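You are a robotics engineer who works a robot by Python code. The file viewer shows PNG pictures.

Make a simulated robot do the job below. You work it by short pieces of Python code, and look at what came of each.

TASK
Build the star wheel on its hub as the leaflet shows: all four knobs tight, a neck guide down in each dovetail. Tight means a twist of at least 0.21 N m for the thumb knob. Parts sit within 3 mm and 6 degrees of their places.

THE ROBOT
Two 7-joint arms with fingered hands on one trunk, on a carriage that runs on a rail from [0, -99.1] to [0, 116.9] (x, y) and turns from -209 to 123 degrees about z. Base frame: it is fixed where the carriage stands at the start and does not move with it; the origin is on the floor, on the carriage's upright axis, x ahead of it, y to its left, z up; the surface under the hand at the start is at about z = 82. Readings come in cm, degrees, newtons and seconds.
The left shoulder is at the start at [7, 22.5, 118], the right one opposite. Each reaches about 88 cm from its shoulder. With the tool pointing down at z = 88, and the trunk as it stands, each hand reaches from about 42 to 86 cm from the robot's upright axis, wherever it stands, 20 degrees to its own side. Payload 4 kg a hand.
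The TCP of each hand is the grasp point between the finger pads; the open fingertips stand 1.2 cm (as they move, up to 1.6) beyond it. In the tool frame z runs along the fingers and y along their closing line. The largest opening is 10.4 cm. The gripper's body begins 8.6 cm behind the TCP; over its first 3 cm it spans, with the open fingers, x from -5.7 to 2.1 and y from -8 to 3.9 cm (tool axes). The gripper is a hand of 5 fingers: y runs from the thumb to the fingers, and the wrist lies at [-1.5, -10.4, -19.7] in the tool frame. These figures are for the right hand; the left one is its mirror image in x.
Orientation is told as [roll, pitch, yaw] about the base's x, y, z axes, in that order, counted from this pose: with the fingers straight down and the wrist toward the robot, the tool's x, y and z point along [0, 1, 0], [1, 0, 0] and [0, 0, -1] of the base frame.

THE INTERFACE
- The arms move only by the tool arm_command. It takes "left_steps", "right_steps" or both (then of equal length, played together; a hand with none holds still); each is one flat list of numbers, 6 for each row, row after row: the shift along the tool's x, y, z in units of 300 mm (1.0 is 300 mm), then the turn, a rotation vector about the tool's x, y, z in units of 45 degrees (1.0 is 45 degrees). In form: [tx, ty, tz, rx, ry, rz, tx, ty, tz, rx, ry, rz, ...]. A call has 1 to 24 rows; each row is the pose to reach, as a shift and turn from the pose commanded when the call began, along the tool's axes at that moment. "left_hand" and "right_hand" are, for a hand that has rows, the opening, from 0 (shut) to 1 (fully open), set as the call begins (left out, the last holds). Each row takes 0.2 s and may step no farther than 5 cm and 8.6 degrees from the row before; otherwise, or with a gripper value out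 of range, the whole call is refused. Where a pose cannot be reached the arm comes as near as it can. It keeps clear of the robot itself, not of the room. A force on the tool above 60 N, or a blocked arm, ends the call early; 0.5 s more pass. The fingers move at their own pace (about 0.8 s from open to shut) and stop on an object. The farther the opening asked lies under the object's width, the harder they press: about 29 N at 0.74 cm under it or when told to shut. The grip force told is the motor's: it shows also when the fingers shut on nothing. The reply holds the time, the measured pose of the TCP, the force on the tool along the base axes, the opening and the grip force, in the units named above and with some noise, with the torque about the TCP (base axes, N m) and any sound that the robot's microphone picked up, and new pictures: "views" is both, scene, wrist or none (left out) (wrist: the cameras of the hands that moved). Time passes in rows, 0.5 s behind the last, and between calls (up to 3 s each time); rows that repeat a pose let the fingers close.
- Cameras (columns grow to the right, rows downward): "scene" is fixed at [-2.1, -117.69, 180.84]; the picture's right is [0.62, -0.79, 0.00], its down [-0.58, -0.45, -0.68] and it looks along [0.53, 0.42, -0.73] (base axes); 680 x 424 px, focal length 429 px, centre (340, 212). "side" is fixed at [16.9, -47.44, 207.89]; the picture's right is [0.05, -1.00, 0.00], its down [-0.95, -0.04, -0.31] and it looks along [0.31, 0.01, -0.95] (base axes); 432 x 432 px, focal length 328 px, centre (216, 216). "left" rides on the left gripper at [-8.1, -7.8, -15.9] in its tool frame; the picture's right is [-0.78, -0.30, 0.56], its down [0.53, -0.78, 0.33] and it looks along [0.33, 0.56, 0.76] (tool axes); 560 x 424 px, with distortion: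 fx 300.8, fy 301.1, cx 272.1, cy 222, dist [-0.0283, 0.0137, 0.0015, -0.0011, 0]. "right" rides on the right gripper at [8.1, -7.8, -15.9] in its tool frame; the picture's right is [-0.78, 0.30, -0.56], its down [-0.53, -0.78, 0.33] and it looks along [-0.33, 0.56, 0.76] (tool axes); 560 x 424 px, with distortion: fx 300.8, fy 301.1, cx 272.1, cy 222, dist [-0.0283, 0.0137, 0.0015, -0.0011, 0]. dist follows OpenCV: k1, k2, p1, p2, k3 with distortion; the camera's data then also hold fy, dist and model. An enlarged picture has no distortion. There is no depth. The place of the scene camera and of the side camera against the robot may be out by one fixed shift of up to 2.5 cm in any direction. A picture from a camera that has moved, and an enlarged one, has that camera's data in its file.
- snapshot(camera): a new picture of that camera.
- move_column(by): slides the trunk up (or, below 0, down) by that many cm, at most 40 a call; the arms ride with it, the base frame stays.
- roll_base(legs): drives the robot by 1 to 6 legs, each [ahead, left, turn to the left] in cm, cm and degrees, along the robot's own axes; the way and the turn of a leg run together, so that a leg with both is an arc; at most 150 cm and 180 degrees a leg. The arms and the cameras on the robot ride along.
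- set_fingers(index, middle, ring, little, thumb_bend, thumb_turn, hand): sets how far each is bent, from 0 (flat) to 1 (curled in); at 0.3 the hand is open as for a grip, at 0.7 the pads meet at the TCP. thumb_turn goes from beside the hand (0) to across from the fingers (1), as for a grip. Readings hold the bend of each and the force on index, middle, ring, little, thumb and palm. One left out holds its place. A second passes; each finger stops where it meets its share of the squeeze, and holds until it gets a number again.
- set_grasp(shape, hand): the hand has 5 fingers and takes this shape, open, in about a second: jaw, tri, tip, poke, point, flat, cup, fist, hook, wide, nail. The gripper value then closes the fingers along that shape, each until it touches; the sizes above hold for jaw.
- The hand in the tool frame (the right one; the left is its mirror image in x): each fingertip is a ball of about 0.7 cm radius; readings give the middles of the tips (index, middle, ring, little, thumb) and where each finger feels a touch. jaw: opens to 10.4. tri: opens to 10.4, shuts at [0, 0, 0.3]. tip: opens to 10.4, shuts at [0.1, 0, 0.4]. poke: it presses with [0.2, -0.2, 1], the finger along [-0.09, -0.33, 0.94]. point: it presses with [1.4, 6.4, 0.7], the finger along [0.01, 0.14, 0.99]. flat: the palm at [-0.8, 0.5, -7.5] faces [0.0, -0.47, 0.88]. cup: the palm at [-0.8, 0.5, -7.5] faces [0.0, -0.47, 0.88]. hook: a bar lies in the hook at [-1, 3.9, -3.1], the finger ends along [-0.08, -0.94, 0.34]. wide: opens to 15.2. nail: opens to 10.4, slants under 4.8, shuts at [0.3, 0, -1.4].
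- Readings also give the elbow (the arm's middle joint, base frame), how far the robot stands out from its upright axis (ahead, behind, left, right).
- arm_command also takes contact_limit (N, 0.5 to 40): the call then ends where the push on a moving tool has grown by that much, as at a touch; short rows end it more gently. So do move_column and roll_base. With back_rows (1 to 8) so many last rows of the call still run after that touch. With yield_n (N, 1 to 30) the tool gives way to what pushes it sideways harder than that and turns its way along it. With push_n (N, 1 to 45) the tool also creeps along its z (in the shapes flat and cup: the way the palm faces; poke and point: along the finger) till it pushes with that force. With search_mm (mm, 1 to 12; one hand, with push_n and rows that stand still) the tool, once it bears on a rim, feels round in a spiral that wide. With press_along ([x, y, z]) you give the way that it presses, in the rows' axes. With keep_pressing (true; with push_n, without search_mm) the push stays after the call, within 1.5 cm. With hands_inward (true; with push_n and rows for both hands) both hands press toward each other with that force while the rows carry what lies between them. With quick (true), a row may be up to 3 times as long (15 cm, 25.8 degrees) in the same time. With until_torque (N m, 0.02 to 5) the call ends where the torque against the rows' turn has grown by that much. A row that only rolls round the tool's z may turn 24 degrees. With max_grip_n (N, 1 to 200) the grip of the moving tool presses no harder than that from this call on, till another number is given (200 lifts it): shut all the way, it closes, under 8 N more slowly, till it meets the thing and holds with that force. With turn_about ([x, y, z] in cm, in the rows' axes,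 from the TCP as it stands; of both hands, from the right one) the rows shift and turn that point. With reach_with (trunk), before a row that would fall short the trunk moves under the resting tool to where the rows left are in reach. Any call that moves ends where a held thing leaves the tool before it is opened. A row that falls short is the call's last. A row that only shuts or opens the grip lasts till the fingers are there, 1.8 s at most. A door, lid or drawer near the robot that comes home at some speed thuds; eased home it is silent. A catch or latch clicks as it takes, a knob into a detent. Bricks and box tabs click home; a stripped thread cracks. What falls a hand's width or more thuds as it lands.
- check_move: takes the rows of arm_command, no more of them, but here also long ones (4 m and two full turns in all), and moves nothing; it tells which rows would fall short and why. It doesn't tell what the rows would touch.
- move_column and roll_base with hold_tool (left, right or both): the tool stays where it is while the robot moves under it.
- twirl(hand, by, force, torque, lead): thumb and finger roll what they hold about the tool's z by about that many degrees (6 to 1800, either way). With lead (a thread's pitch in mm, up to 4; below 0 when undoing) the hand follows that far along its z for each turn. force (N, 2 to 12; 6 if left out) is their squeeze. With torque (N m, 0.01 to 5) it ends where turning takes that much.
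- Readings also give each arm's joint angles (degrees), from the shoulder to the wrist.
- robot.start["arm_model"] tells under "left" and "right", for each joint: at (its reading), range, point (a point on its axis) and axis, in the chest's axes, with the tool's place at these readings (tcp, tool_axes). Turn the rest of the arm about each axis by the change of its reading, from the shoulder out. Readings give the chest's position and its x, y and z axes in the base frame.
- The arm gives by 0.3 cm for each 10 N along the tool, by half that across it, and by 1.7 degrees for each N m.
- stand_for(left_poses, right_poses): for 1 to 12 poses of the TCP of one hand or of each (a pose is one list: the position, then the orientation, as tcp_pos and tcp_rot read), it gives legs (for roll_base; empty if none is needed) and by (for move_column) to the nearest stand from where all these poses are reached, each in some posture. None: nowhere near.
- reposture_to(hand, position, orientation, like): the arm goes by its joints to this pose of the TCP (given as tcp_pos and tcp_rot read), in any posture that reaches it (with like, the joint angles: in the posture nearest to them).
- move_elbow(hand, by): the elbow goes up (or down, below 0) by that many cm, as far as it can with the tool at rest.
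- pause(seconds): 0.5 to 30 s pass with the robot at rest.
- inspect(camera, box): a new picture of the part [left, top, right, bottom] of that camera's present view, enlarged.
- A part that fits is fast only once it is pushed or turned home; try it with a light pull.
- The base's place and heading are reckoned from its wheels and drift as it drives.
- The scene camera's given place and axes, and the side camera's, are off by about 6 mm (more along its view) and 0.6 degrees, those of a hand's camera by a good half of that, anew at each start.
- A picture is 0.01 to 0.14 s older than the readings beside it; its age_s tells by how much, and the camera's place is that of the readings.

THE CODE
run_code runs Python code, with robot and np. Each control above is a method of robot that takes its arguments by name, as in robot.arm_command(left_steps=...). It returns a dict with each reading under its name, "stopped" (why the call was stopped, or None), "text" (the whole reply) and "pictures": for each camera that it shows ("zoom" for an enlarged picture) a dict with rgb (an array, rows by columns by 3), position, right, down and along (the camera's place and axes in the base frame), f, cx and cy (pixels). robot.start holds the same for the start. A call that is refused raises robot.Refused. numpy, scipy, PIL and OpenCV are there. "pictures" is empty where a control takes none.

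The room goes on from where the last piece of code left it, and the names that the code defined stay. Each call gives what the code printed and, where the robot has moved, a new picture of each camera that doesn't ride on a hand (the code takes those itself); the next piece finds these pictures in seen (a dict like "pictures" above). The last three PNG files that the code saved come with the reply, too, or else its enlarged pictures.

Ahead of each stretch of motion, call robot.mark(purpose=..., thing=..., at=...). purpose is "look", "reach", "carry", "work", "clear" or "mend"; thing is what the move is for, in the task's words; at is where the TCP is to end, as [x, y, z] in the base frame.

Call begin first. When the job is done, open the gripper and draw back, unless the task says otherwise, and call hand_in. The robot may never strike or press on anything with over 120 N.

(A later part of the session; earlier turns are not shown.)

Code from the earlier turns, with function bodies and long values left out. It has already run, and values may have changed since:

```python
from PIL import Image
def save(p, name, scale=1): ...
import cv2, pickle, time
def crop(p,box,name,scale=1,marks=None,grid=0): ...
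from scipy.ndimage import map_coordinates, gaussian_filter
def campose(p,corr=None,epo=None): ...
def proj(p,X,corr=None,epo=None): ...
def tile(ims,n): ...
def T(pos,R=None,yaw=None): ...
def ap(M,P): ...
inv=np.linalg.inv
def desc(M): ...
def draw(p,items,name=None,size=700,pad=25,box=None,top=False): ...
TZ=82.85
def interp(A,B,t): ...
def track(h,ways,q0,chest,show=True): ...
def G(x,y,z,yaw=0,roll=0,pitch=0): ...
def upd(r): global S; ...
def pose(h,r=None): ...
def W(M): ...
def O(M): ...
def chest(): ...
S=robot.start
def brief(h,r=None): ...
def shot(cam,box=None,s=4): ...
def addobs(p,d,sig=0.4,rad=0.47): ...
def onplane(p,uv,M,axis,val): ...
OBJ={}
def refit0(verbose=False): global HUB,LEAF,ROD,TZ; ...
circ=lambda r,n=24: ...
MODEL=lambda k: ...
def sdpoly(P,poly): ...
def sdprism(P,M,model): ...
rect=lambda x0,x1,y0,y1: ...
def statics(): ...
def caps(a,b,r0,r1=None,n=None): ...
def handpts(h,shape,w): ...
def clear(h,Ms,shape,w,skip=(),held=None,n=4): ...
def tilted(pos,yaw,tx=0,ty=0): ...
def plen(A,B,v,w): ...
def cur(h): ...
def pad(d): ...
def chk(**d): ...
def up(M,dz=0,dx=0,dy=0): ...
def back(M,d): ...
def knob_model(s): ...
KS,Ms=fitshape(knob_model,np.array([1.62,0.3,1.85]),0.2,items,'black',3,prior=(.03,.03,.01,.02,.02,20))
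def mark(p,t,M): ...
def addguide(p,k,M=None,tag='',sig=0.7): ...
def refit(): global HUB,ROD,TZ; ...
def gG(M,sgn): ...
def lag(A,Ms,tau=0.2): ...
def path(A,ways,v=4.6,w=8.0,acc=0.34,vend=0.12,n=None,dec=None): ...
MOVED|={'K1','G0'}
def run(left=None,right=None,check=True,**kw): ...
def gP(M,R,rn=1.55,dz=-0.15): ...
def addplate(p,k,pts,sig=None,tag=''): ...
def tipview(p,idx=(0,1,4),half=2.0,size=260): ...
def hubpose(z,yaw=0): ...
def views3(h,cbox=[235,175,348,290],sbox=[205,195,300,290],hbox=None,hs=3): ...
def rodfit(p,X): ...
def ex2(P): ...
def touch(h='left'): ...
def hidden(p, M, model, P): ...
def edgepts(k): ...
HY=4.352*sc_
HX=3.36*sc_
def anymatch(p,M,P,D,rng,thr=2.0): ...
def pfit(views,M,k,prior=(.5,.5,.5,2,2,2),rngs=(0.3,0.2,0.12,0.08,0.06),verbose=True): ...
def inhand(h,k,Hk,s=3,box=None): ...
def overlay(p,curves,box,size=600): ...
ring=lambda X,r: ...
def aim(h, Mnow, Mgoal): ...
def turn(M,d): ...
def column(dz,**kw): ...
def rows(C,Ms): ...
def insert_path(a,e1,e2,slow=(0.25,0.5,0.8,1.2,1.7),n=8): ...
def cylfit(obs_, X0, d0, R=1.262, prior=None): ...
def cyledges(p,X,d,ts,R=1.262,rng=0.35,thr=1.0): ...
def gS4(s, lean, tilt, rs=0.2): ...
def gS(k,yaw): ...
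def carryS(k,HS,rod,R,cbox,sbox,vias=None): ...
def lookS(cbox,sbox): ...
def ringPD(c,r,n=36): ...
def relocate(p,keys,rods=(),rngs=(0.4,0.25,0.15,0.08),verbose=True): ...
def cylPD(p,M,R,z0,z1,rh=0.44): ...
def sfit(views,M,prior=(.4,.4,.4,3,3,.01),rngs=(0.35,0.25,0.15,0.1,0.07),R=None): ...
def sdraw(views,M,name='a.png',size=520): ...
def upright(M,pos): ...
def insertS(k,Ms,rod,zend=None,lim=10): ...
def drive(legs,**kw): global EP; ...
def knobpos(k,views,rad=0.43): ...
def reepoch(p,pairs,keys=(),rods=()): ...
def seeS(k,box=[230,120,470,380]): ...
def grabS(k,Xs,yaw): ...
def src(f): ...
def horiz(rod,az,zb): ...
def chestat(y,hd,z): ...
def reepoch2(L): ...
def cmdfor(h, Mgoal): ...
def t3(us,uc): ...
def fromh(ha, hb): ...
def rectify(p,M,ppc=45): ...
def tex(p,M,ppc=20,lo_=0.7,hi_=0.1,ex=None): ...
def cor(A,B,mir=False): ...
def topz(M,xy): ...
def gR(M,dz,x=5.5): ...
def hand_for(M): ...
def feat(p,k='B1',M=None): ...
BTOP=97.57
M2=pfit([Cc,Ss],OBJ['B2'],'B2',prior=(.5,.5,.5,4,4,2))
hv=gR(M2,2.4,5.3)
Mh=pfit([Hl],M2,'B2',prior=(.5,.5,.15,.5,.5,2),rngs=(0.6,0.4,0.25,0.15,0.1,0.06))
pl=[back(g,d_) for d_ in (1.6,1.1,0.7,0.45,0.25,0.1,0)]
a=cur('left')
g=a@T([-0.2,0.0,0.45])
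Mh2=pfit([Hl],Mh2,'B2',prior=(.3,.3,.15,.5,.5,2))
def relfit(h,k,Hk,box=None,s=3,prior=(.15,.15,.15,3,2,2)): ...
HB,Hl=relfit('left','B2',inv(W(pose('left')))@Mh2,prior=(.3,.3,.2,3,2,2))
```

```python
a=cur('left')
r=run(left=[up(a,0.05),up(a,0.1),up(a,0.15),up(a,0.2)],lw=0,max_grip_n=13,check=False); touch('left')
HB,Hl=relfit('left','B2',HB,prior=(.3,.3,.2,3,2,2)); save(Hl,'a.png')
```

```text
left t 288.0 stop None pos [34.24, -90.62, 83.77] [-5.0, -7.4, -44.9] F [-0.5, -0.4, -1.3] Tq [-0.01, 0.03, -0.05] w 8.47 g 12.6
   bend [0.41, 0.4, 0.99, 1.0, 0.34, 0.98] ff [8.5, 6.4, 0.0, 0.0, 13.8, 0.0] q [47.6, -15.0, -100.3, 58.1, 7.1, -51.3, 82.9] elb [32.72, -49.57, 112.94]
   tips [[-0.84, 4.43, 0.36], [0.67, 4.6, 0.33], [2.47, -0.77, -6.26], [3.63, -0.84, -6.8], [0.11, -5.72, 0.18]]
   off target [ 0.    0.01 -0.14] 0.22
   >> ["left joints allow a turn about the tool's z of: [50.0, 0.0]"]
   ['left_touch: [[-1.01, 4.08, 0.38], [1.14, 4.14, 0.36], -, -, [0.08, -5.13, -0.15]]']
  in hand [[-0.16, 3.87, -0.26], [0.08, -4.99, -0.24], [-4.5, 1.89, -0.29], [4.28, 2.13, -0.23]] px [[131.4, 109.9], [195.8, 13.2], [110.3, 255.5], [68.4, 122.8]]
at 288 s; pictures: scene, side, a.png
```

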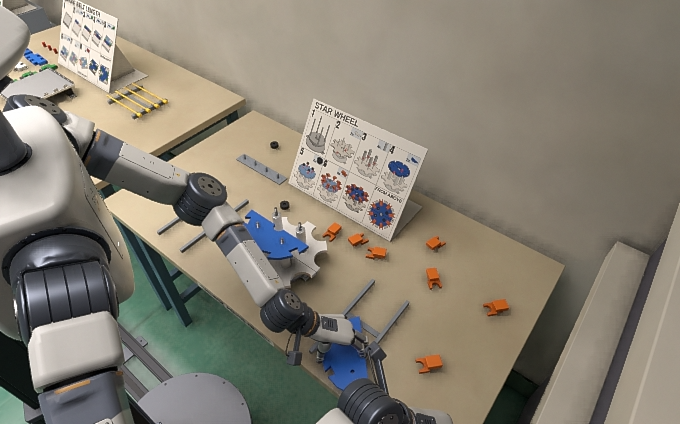

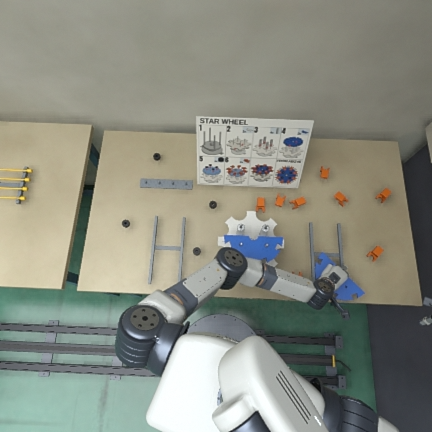

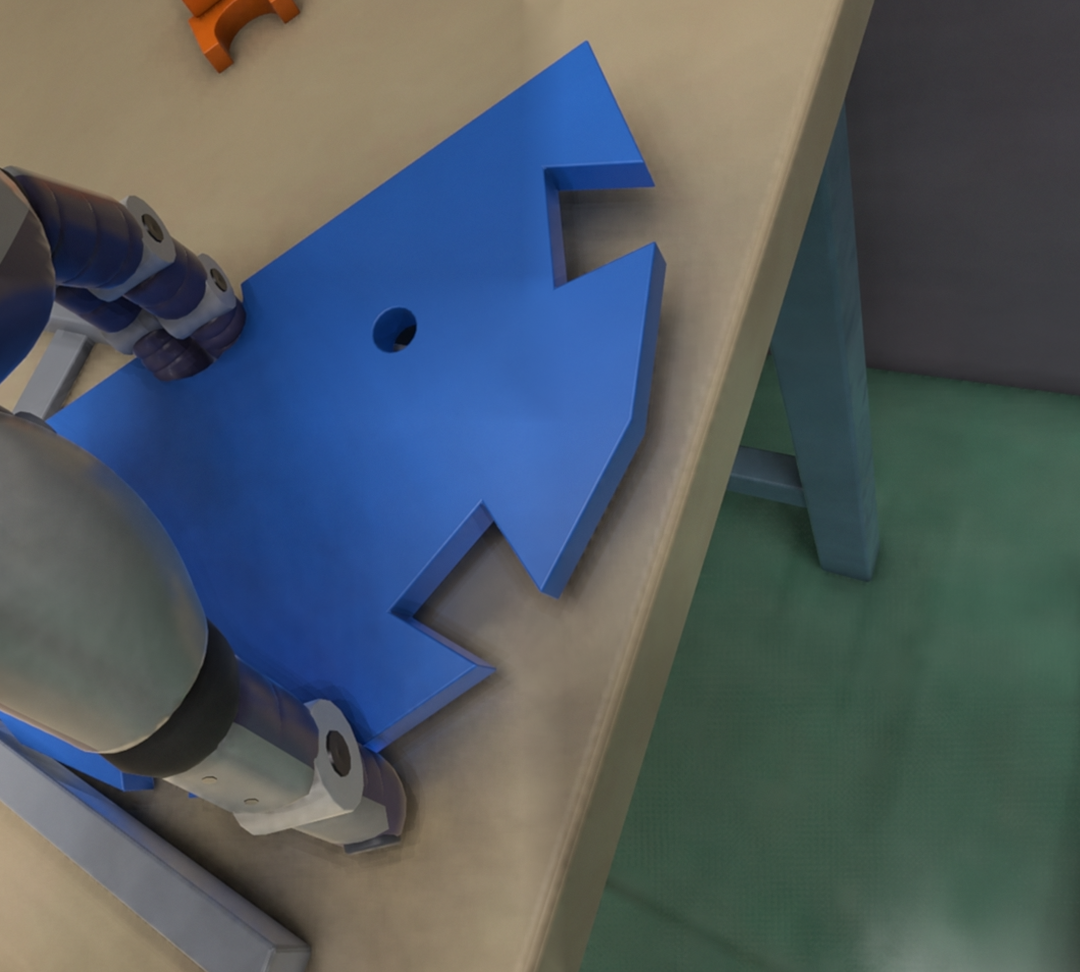

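```python
a=cur('left'); off=a[:3,3]-W(pose('left'))[:3,3]; MOVED.add('B2')
w0=up(a,1.4,0,-0.15); w1=hand_for(T([39,-93.5,87.0],yaw=130)); w2=hand_for(T([44,-90,87.5],yaw=105))
pl=path(a,[(w0,0.5),(w1,0.5),w2],v=2.0,w=5,acc=0.2,dec=0.25)
print(len(pl),clear('left',lag(a,pl)[8:],'tri',9.0,held=('B2',HB),n=5))
mark('carry','blue half',hubpose(BTOP)@inv(HB))
r=run(left=pl); touch('left')
HB,Hl=relfit('left','B2',HB); save(Hl,'a.png')
```

```text
11 [(1.6, 'rails', 0, [5.1, -3.5, 0.8]), (2.79, 'table', 0, [0.0, -5.2, 0.2]), (3.82, 'G7', 7, [0.0, -5.2, 0.2]), (5.13, 'B1', 17, [1.5, -10.4, -19.7]), (7.29, 'rodNR', 17, [1.5, -10.4, -19.7])]
left t 290.6 stop None pos [42.83, -84.79, 87.53] [0.6, -0.1, -73.1] F [-0.1, -0.5, -2.0] Tq [0.0, -0.01, 0.02] w 8.52 g 12.9
   bend [0.42, 0.41, 1.0, 1.0, 0.32, 0.98] ff [8.2, 6.7, 0.1, 0.0, 12.0, 0.0] q [56.4, -1.2, -92.2, 65.0, 42.1, -41.2, 27.3] elb [39.66, -43.76, 116.43]
   tips [[-0.84, 4.43, 0.36], [0.78, 4.55, 0.37], [2.48, -0.37, -6.53], [3.61, -0.58, -7.14], [-0.02, -5.69, 0.16]]
   off target [0.06 0.06 0.19] 0.42
   >> ["left joints allow a turn about the tool's z of: [50.0, -60.0]"]
   ['left_touch: [[-1.05, 3.94, 0.37], [1.07, 4.31, 0.42], -, -, [0.13, -5.14, -0.01]]']
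  in hand [[-0.03, 3.83, -0.08], [0.21, -5.03, 0.05], [-4.37, 1.86, -0.1], [4.41, 2.09, -0.02]] px [[131.7, 110.5], [195.5, 13.2], [111.8, 256.1], [68.6, 123.4]]
at 291 s; pictures: scene, side, a.png
```

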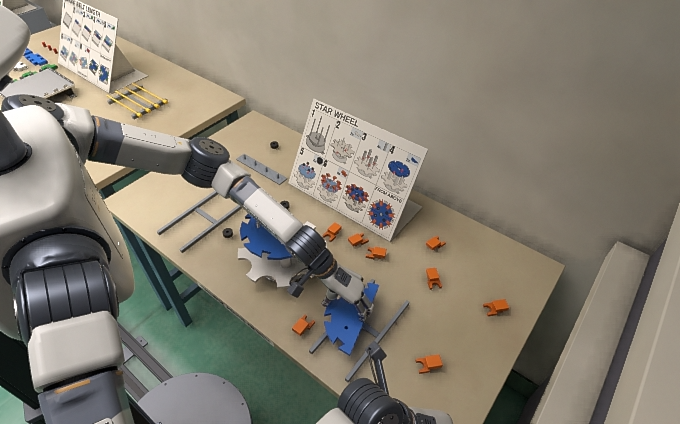

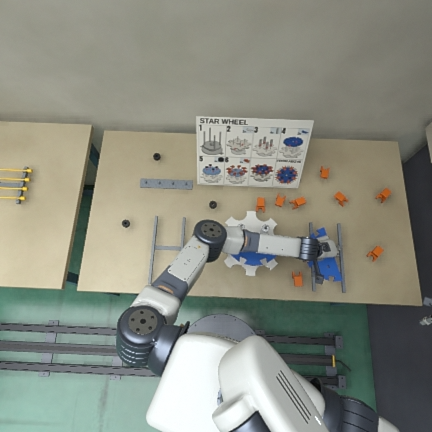

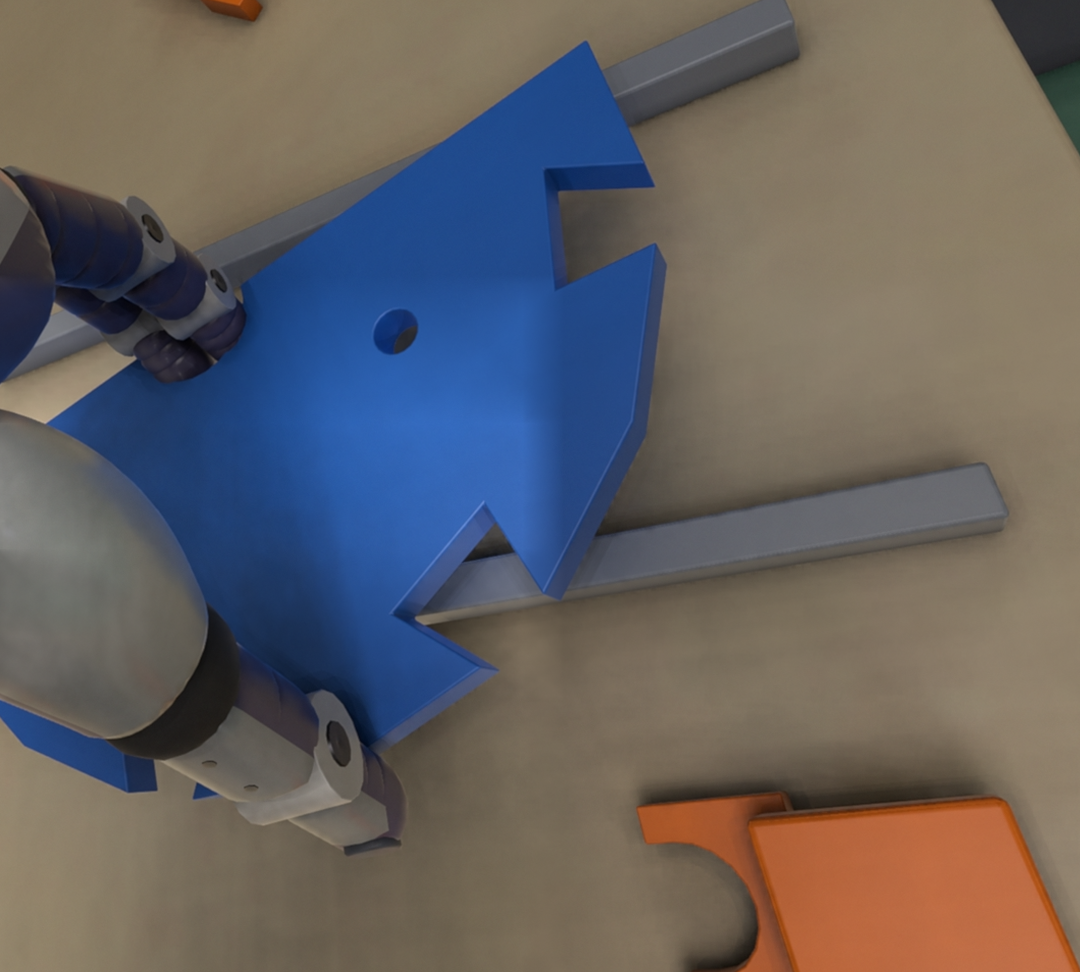

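```python
a=cur('left'); off=a[:3,3]-W(pose('left'))[:3,3]
w2=hand_for(T([42.5,-89,88.8],yaw=80))
pl=path(a,[w2],v=2.0,w=4.5,acc=0.25,dec=0.25)
print(len(pl),clear('left',lag(a,pl),'tri',9.0,held=('B2',HB),n=5))
r=run(left=pl); touch('left')
Hl0=Hl; HB,Hl=relfit('left','B2',HB)
Image.fromarray(tile([crop(p_,[200,620,520,900],None,2.4) for p_ in (Hl0,Hl)],2)).save('a.png')
```

```text
9 [(2.95, 'rails', 0, [-4.5, -3.5, 1.0]), (3.9, 'G7', 21, [-6.9, -2.4, 0.9]), (4.22, 'table', 0, [-0.7, 5.2, 0.4]), (5.02, 'B1', 6, [1.5, -10.4, -19.7]), (6.61, 'W2', 21, [0.0, -5.2, 0.2])]
left t 292.8 stop None pos [43.32, -83.8, 88.66] [0.5, 0.8, -98.6] F [0.3, 0.1, -1.0] Tq [0.06, 0.0, 0.0] w 8.66 g 13.0
   bend [0.41, 0.41, 1.0, 1.0, 0.32, 0.98] ff [9.5, 8.0, 0.0, 0.1, 12.0, 0.0] q [60.8, -0.7, -92.8, 58.8, 78.6, -38.8, -22.4] elb [41.32, -43.92, 118.27]
   tips [[-0.84, 4.43, 0.36], [0.75, 4.6, 0.54], [2.48, -0.37, -6.53], [3.61, -0.58, -7.14], [0.14, -5.84, 0.25]]
   off target [-0.11  0.02  0.01] 0.19
   >> ["left joints allow a turn about the tool's z of: [30.0, -90.0]"]
   ['left_touch: [[-1.03, 4.11, 0.41], [1.11, 4.15, 0.6], -, -, [0.0, -5.19, 0.0]]']
  in hand [[0.02, 3.85, -0.13], [0.27, -5.01, -0.06], [-4.31, 1.87, -0.17], [4.47, 2.12, -0.07]] px [[132.4, 111.1], [196.5, 14.2], [112.0, 256.6], [69.4, 123.9]]
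at 293 s; pictures: scene, side, a.png
```

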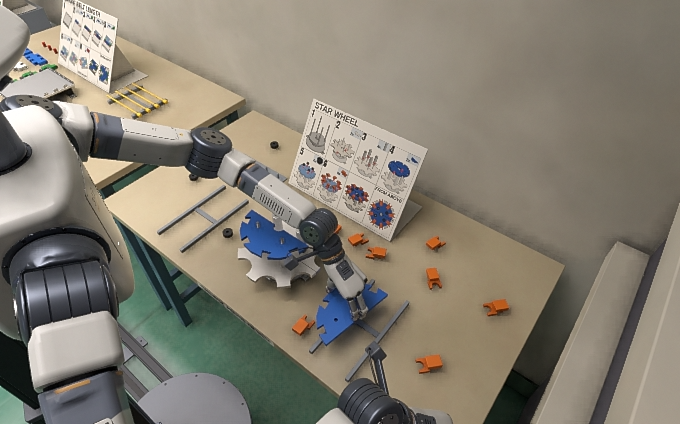

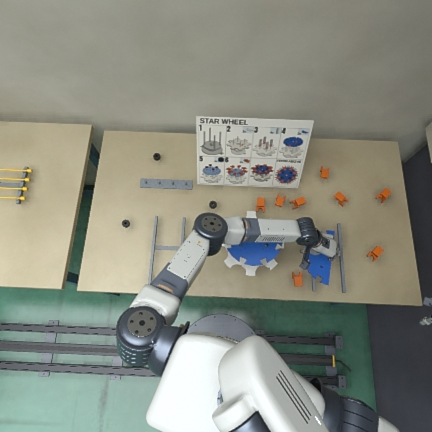

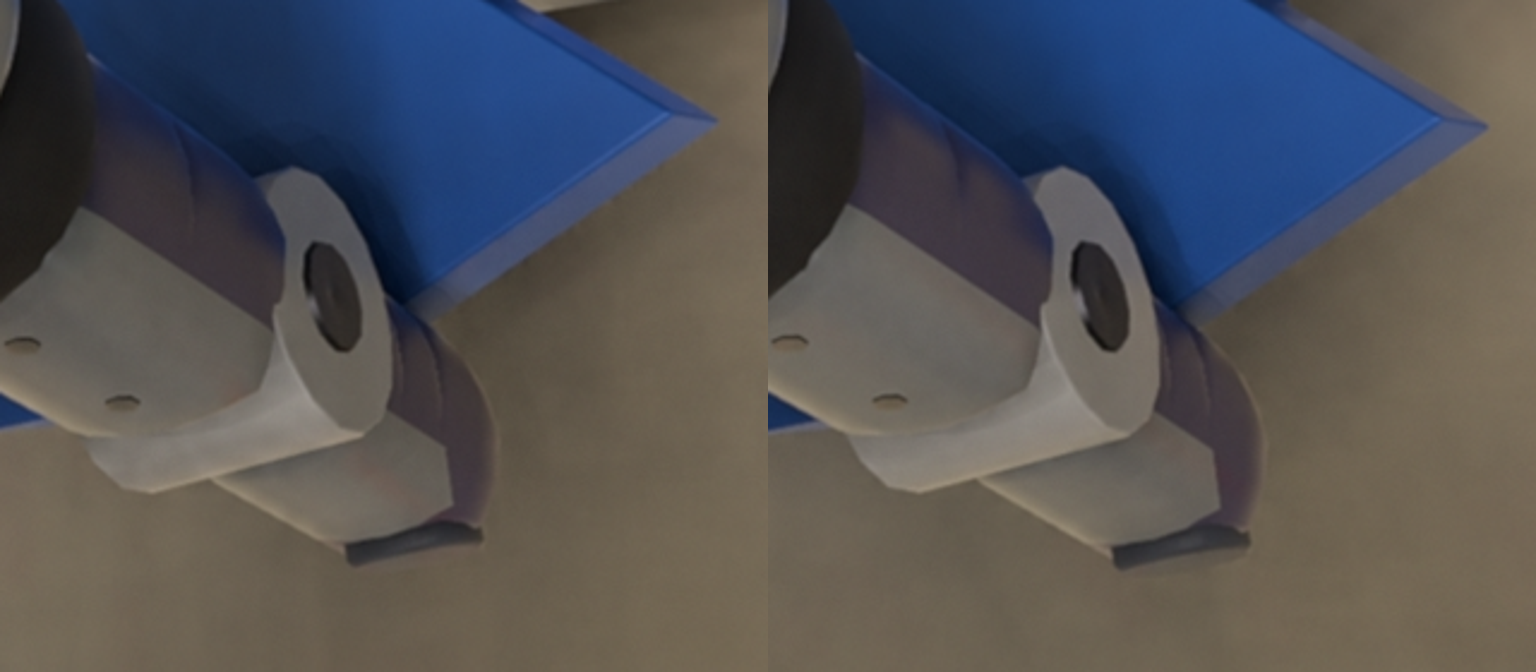

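```python
a=cur('left'); hv=hubpose(HUB[2]+0.99+1.2)@inv(HB)
w1=turn(up(a,hv[2,3]-a[2,3]+2.0,2.5,1.0),-16); w2=turn(up(hv,1.5,-0.5,-4),12)
pl=path(a,[(w1,7),(w2,0.5),hv],v=3.2,w=6.5,acc=0.16,dec=0.14)
cl=clear('left',lag(a,pl),'tri',8.8,held=('B2',HB),skip=('table','rails')); print(len(pl),cl)
track('left',[O(x) for x in pl[3::4]+[pl[-1]]],S['left_joint angles'],chest())
assert cl[0][0]>0.9
r=run(left=pl); touch('left')
HB,Hl=relfit('left','B2',HB,box=[160,100,560,424]); Cc=shot('scene',[230,165,350,285],6); Ss=shot('side',[205,185,305,285],6)
save(Hl,'a.png'); save(Cc,'b.png',1.3); save(Ss,'c.png',1.5)
```

```text
19 [(1.99, 'rodFL', 33, [-7.5, 1.1, 0.8]), (2.37, 'rodNL', 30, [-10.0, 5.0, 0.7]), (2.6, 'rodNR', 27, [-5.2, 5.2, 0.8]), (2.65, 'B1', 41, [1.0, 5.1, 0.4])]
[  44.34  -83.43   94.2     0.53    0.81 -104.55] [ 61.   1. -83.  63.  78. -50. -30.] err 0.0 elbow [ 42. -43. 119.]
[  47.1   -78.79  103.02    0.53    0.74 -124.85] [ 67.   6. -74.  66.  92. -69. -54.] err 0.0 elbow [ 45. -41. 122.]
[  50.13  -68.88  102.88    0.58    0.58 -150.86] [ 69.  14. -74.  65. 103. -85. -85.] err 0.0 elbow [ 46. -36. 123.]
[  52.2   -61.05  102.06    0.65    0.49 -171.97] [  73.   20.  -82.   64.  109.  -95. -108.] err 0.0 elbow [ 47. -33. 126.]
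[  52.47  -58.9   101.26    0.65    0.49 -178.41] [  74.   21.  -86.   65.  111.  -97. -115.] err 0.0 elbow [ 47. -32. 126.]
left t 296.9 stop None pos [52.41, -59.11, 101.24] [0.4, 0.3, -178.5] F [-0.1, -0.3, -0.8] Tq [0.01, -0.03, 0.02] w 8.54 g 12.8
   bend [0.42, 0.41, 1.0, 1.0, 0.22, 0.98] ff [10.4, 8.5, 0.1, 0.0, 12.0, 0.0] q [71.9, 20.6, -83.0, 63.9, 107.8, -98.6, -114.8] elb [47.15, -32.52, 125.22]
   tips [[-0.85, 4.24, 0.39], [0.73, 4.39, 0.41], [2.48, -0.37, -6.53], [3.61, -0.58, -7.14], [0.01, -5.86, 0.22]]
   off target [-0.06 -0.21 -0.02] 0.33
   >> ["left joints allow a turn about the tool's z of: [70.0, -260.0]"]
   ['left_touch: [[-1.14, 3.97, 0.41], [1.18, 4.15, 0.4], -, -, [0.07, -5.19, 0.17]]']
  in hand [[0.0, 3.56, -0.04], [0.23, -5.3, 0.01], [-4.34, 1.59, -0.04], [4.44, 1.81, -0.02]] px [[162.7, 112.0], [226.6, 15.7], [142.3, 257.6], [99.4, 124.7]]
at 297 s; pictures: scene, side, a.png, b.png, c.png
```

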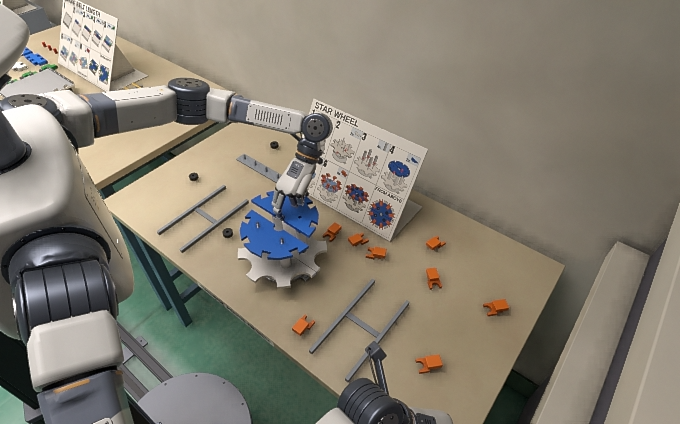

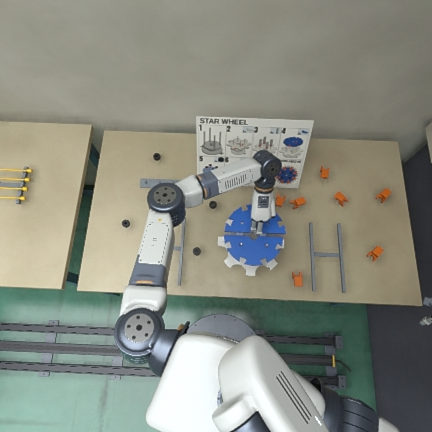

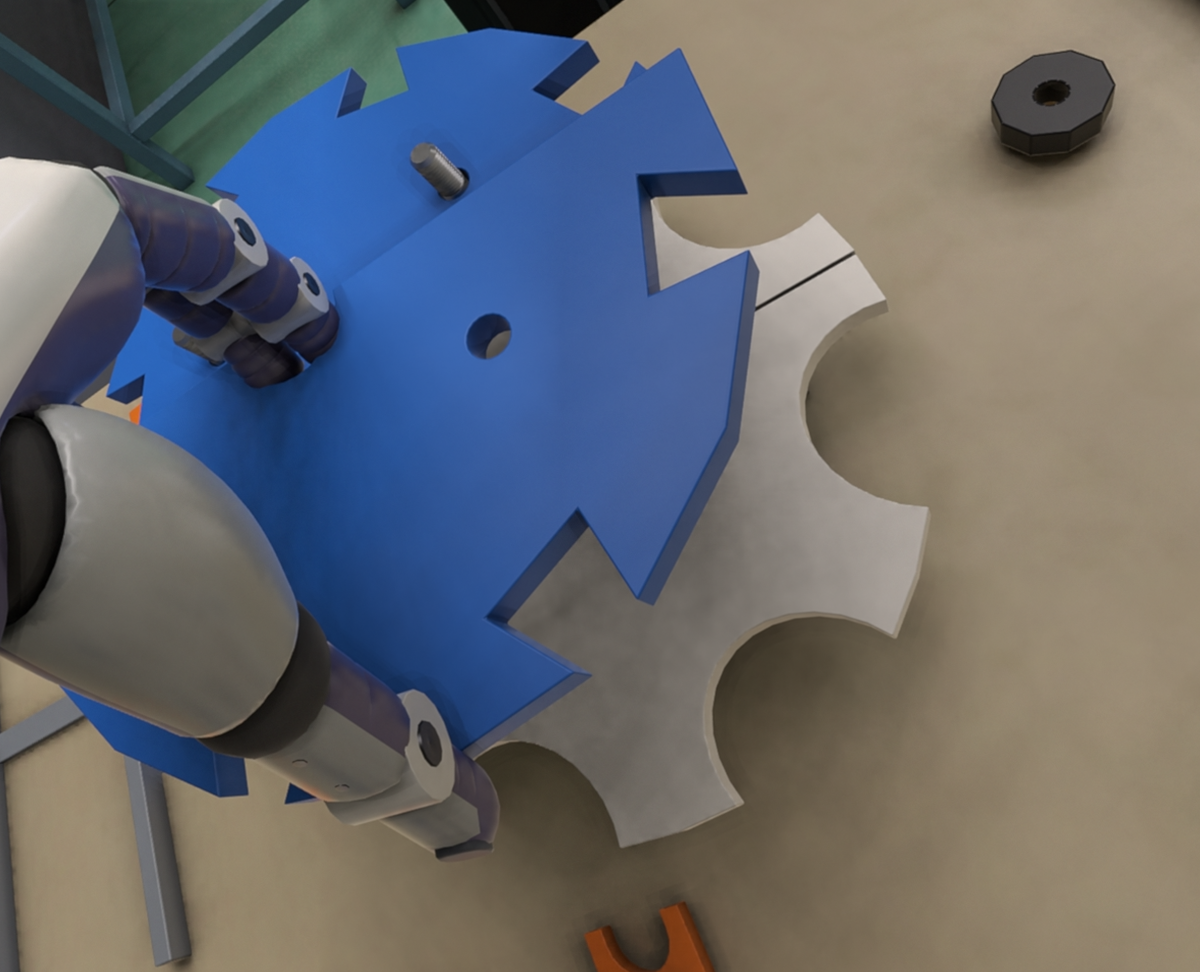

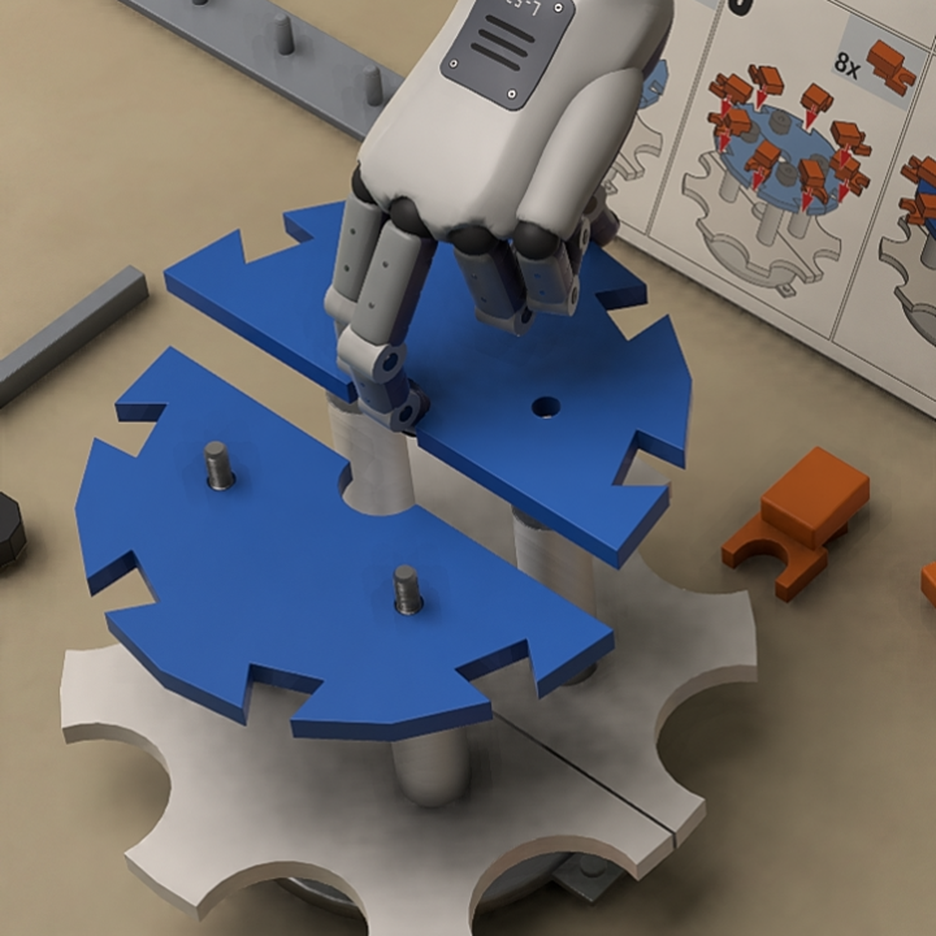

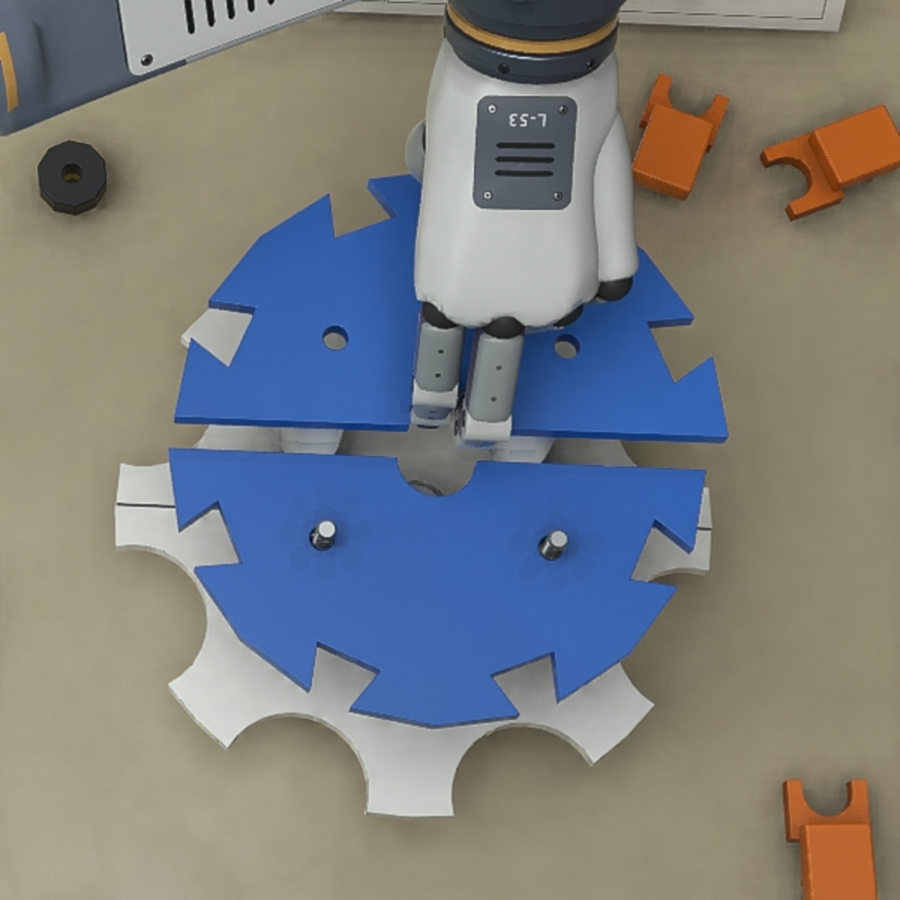

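```python
M0_=W(pose('left'))@HB
Ma_=pfit([Cc,Ss],M0_,'B2')
print(ROD['FL'],ROD['FR'])
Ms=Ma_
e1=aim('left',Ms,hubpose(100.55)); e2=aim('left',Ms,hubpose(BTOP-0.08)); HB=inv(W(pose('left')))@Ms
print(desc(cur('left')),desc(e1))
assert np.linalg.norm(e1[:2,3]-cur('left')[:2,3])<0.6
mark('carry','blue half',e2)
r=run(left=insert_path(cur('left'),e1,e2,slow=(0.2,0.4,0.6,0.85,1.15),n=5),contact_limit=5); touch('left')
print('top now',desc(W(pose('left'))@HB))
Cc=shot('scene',[230,165,350,285],6); Ss=shot('side',[205,185,305,285],6)
Ma_=pfit([Cc,Ss],W(pose('left'))@HB,'B2',prior=(.5,.5,.5,4,4,2),rngs=(0.5,0.3,0.2,0.12,0.08))
save(Cc,'b.png',1.3); save(Ss,'c.png',1.5)
```

```text
[ 47.19 -59.07 101.23  -0.67   0.01   0.1 ] [('sc', 507, 0.17), ('si', 472, 0.11)] holes [[50.57, -54.67, 101.18], [50.59, -63.46, 101.28]]
[ 50.398 -54.587  99.191] [ 50.386 -63.368  99.157]
[  52.36  -58.91  101.25 -179.58   -0.56  -88.51] [  52.14  -58.95  100.56 -179.68    0.27  -88.75]
left t 299.7 stop None pos [52.21, -59.07, 97.52] [-0.4, 0.4, -178.5] F [-1.7, 2.0, -0.9] Tq [0.0, 0.04, 0.0] w 8.42 g 13.4
   bend [0.42, 0.41, 1.0, 1.0, 0.34, 0.98] ff [10.3, 9.3, 0.0, 0.0, 11.7, 0.0] q [69.0, 18.6, -83.8, 59.8, 105.4, -97.0, -117.5] elb [46.27, -33.49, 123.44]
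   tips [[-0.85, 4.24, 0.39], [0.88, 4.48, 0.4], [2.48, -0.37, -6.53], [3.61, -0.58, -7.14], [0.1, -5.75, 0.24]]
   off target [-0.01 -0.05  0.02] 0.24
   >> ["left joints allow a turn about the tool's z of: [70.0, -260.0]"]
   ['left_touch: [[-1.08, 4.03, 0.37], [1.13, 4.16, 0.43], -, -, [0.1, -5.17, -0.05]]']
top now [ 46.99 -59.03  97.5    0.13  -0.07   0.1 ]
[ 47.06 -59.05  97.6    0.63  -0.28  -0.05] [('sc', 413, 0.1), ('si', 476, 0.22)] holes [[50.45, -54.66, 97.66], [50.44, -63.44, 97.57]]
at 300 s; pictures: scene, side, b.png, c.png
```

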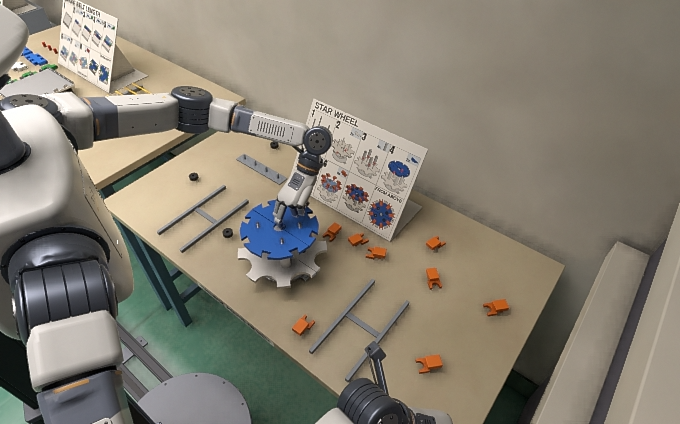

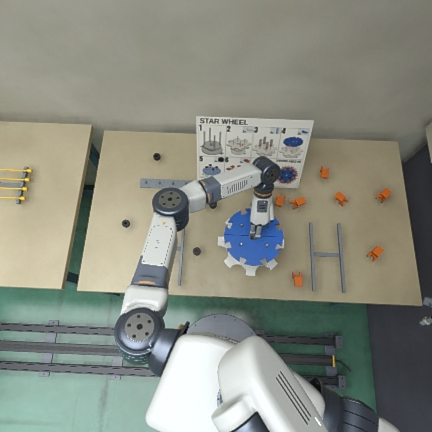

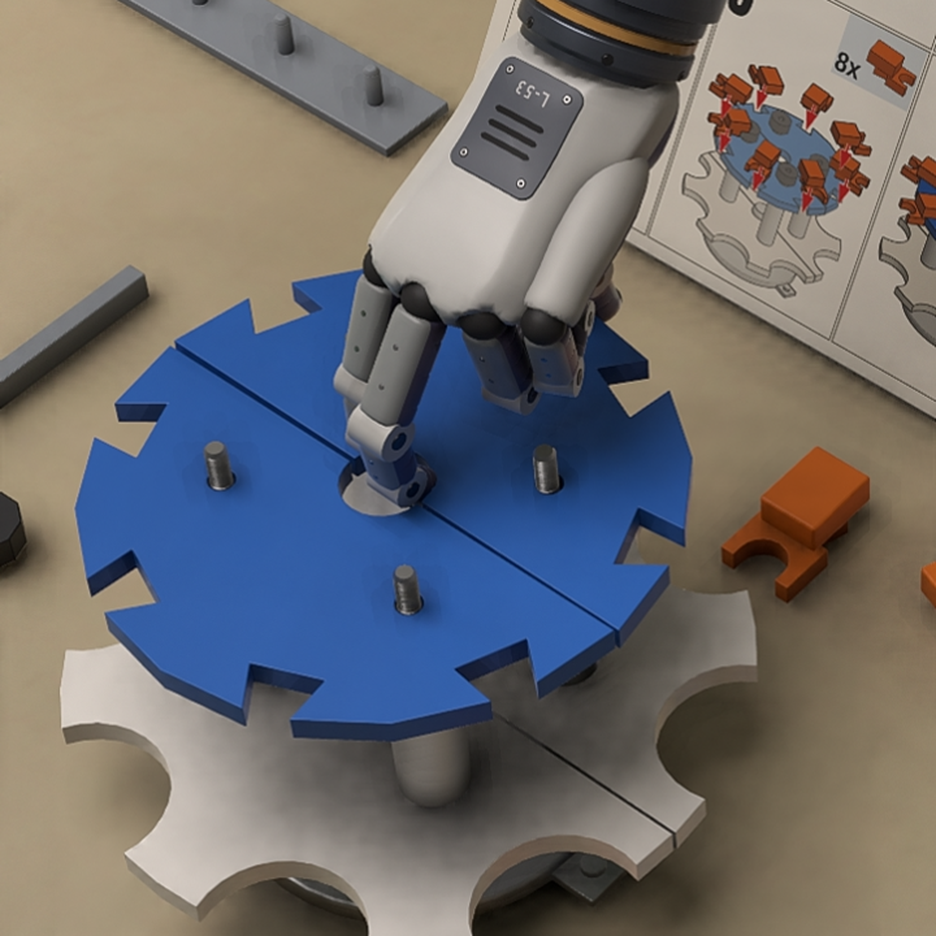

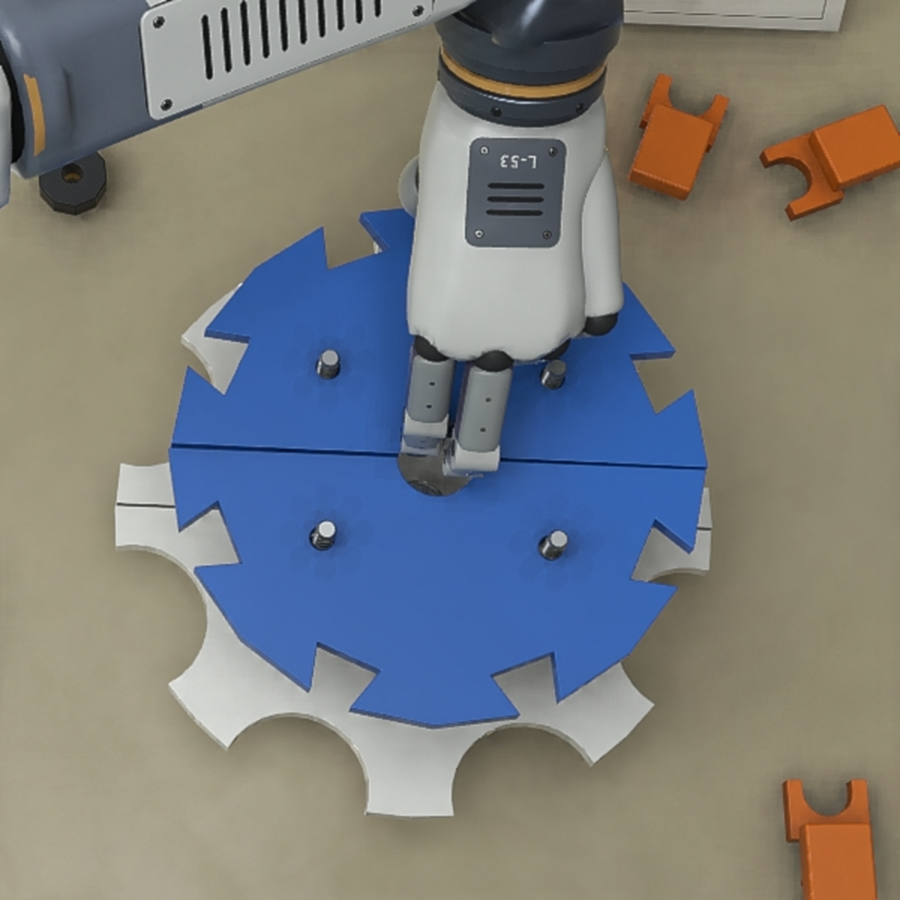

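```python
OBJ['B2']=hubpose(BTOP)
p_=robot.snapshot(camera='left')['pictures']['left']
Hl=shot('left',[160,100,460,330],3)
ims=[]
for k in ('FL','NL'):
    u=proj(Hl,ROD[k]-[0,0,0.8])/3+[160,100]; print(k,u)
    z_=shot('left',[int(u[0])-28,int(u[1])-28,int(u[0])+28,int(u[1])+28],6); ims.append(z_)
    zs=np.arange(97.4,99.4,0.005); t_=campose(z_)[1]; v_=t_[:2]-ROD[k][:2]; v_/=np.linalg.norm(v_)
    P_=np.c_[np.tile(ROD[k][:2]+0.33*v_,(len(zs),1)),zs]; uu=proj(z_,P_); g_=map_coordinates(z_['rgb'].astype(float).mean(2),[uu[:,1]-.5,uu[:,0]-.5],order=1)
    g_=(g_-gaussian_filter(g_,25))*np.hanning(len(g_)); F_=np.abs(np.fft.rfft(g_,8192)); fr=np.fft.rfftfreq(8192,0.005); m_=fr>4
    print('pitch cm',1/fr[m_][F_[m_].argmax()], 'px/cm',z_['f']/np.linalg.norm(t_-ROD[k]))
Image.fromarray(tile([cv2.resize(z_['rgb'],None,fx=2.4,fy=2.4,interpolation=cv2.INTER_CUBIC) for z_ in ims],2)).save('a.png'); save(Hl,'b.png')
```

```text
FL [319.661 206.994]
pitch cm 0.12412121212121212 px/cm 104.48954890555282
NL [285.106 133.776]
pitch cm 0.1244984802431611 px/cm 82.92030660433767
at 300 s; pictures: a.png, b.png
```

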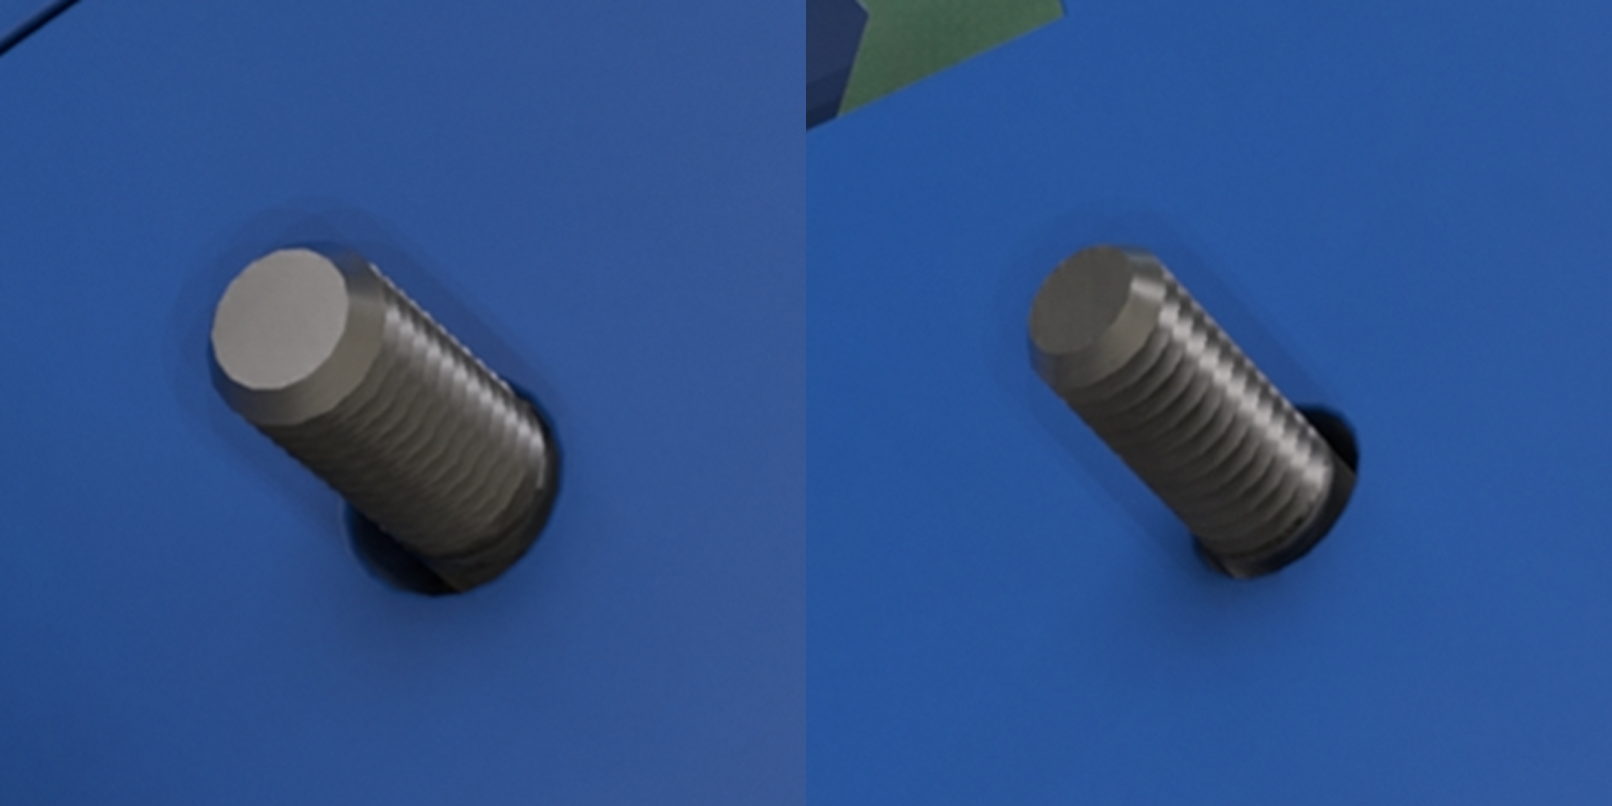

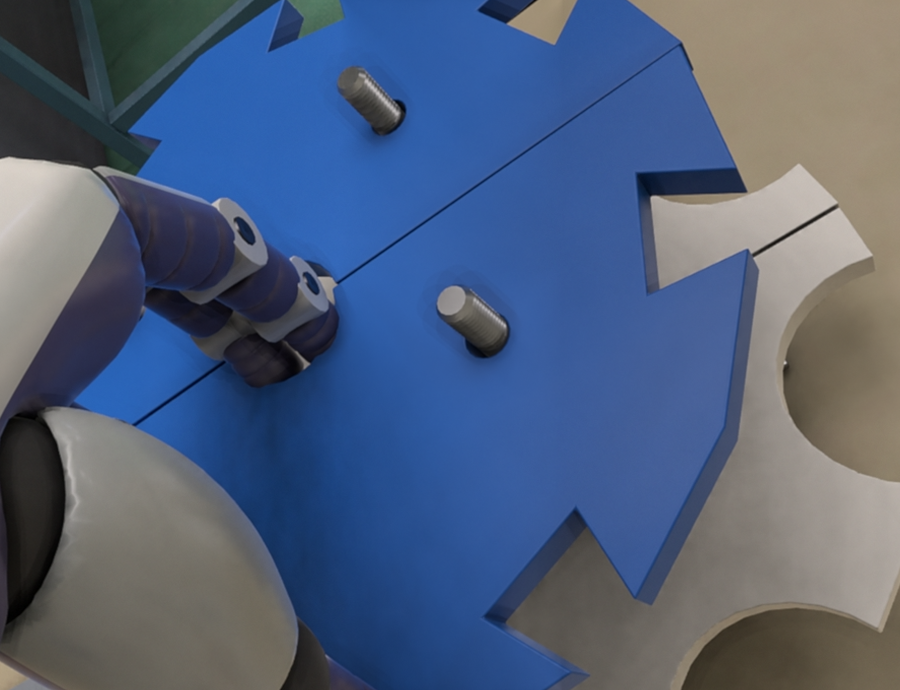

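```python
print({k:desc(OBJ[k]) for k in ('K1','K2','K3','K4')},KS)
a=cur('left'); a1=a@T([0,-0.5,0])
gK=G(*OBJ['K2'][:2,3],TZ+1.5,-83); hv=up(gK,11)
pl=[a,interp(a,a1,0.5),a1,up(a1,0.3),up(a1,1.2)]+path(up(a1,1.2),[(up(a1,6.5),3),(G(61,-48,103,-115),0.5),hv],v=4,acc=0.3,vend=0.2)
print(len(pl),clear('left',lag(a,pl)[12:],'tri',9.9,n=4))
track('left',[O(x) for x in pl[6::4]+[pl[-1],gK]],S['left_joint angles'],chest())
mark('clear','blue half',hv)
r=run(left=pl,lw=0.95); touch('left')
mark('reach','knob',gK)
r=upd(robot.set_grasp(shape='tip',hand='left')); brief('left')
Cc=shot('scene',[230,165,350,285],6); Ss=shot('side',[195,185,305,285],6)
for k in ('B1','B2'): OBJ[k]=pfit([Cc,Ss],OBJ[k],k)
save(Cc,'b.png',1.3); save(Ss,'c.png',1.5); Hl=shot('left',None,2); save(Hl,'a.png')
```

```text
{'K1': array([ 43.66, -38.58,  82.11,   0.  ,   0.  ,  18.61]), 'K2': array([ 63.17, -43.96,  82.11,   0.  ,   0.  ,   6.81]), 'K3': array([ 83.99, -19.01,  82.11,   0.  ,   0.  ,  18.79]), 'K4': array([53.69, -9.69, 82.11,  0.  ,  0.  ,  2.33])} [1.583 0.24  1.915]
21 [(1.32, 'B1', 0, [1.0, 5.6, 0.4]), (1.33, 'B2', 0, [1.0, 5.6, 0.4]), (3.26, 'rodFR', 0, [2.6, 2.8, -3.1]), (3.46, 'rodFL', 11, [-0.7, 5.6, 0.4])]
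[  52.75  -58.96  102.34   -0.27    0.32 -178.42] [  75.   20.  -88.   63.  112.  -98. -115.] err 0.0 elbow [ 47. -33. 127.]
[  56.5   -54.04  103.55   -0.1     0.22 -149.79] [ 71.  33. -78.  69. 112. -89. -96.] err 0.0 elbow [ 46. -25. 126.]
[  60.21  -49.04  102.14   -0.01    0.06 -119.64] [ 62.  44. -67.  75. 106. -77. -77.] err 0.0 elbow [ 44. -18. 124.]
[ 62.74 -44.93  96.52   0.     0.   -90.21] [ 50.  50. -60.  79.  98. -59. -57.] err 0.0 elbow [ 40. -14. 121.]
[ 63.23 -44.01  94.61   0.     0.   -82.93] [ 45.  51. -57.  79.  93. -55. -52.] err 0.0 elbow [ 39. -14. 120.]
[ 63.23 -44.01  83.61   0.     0.   -82.93] [ 37.  40. -51.  62.  92. -51. -67.] err 0.0 elbow [ 38. -18. 114.]
left t 304.9 stop None pos [63.38, -43.96, 94.45] [0.0, 0.2, -83.1] F [-0.2, 0.4, -0.2] Tq [0.01, 0.0, -0.01] w 9.48 g 0.0
   bend [0.32, 0.32, 0.95, 0.96, 0.35, 0.98] ff [0.0, 0.0, 0.0, 0.0, 0.1, 0.0] q [58.2, 53.9, -77.4, 78.8, 104.3, -46.8, -53.3] elb [40.95, -13.41, 123.97]
   tips [[-0.93, 5.48, 0.4], [0.91, 5.53, 0.41], [2.46, -0.71, -5.52], [3.51, -0.88, -6.23], [0.02, -5.81, 0.19]]
   off target [ 0.15  0.05 -0.16] 0.26
   >> ["left joints allow a turn about the tool's z of: [120.0, -20.0]"]
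   []
left t 305.8 stop None pos [63.37, -43.99, 94.48] [0.1, 0.2, -83.0] F [0.6, -0.1, 0.3] Tq [0.0, -0.01, -0.01] w 9.23 g 0.0
   bend [0.32, 0.92, 0.95, 0.96, 0.33, 0.98] ff [0.0, 0.0, 0.0, 0.0, 0.0, 0.0] q [58.2, 53.9, -77.5, 78.9, 104.3, -46.8, -53.4] elb [41.13, -13.09, 124.01]
   tips [[-0.01, 5.77, 0.22], [0.89, -0.3, -4.6], [2.46, -0.71, -5.52], [3.51, -0.88, -6.23], [0.04, -5.9, 0.2]]
[ 46.97 -59.11  97.57   0.08   0.12 179.08] [('sc', 564, 0.09), ('si', 571, 0.12)] holes [[43.51, -63.45, 97.57], [43.65, -54.66, 97.56]]
[ 47.03 -59.02  97.54  -0.05  -0.24  -0.3 ] [('sc', 497, 0.17), ('si', 533, 0.12)] holes [[50.44, -54.64, 97.55], [50.4, -63.43, 97.55]]
at 306 s; pictures: scene, side, b.png, c.png, a.png
```

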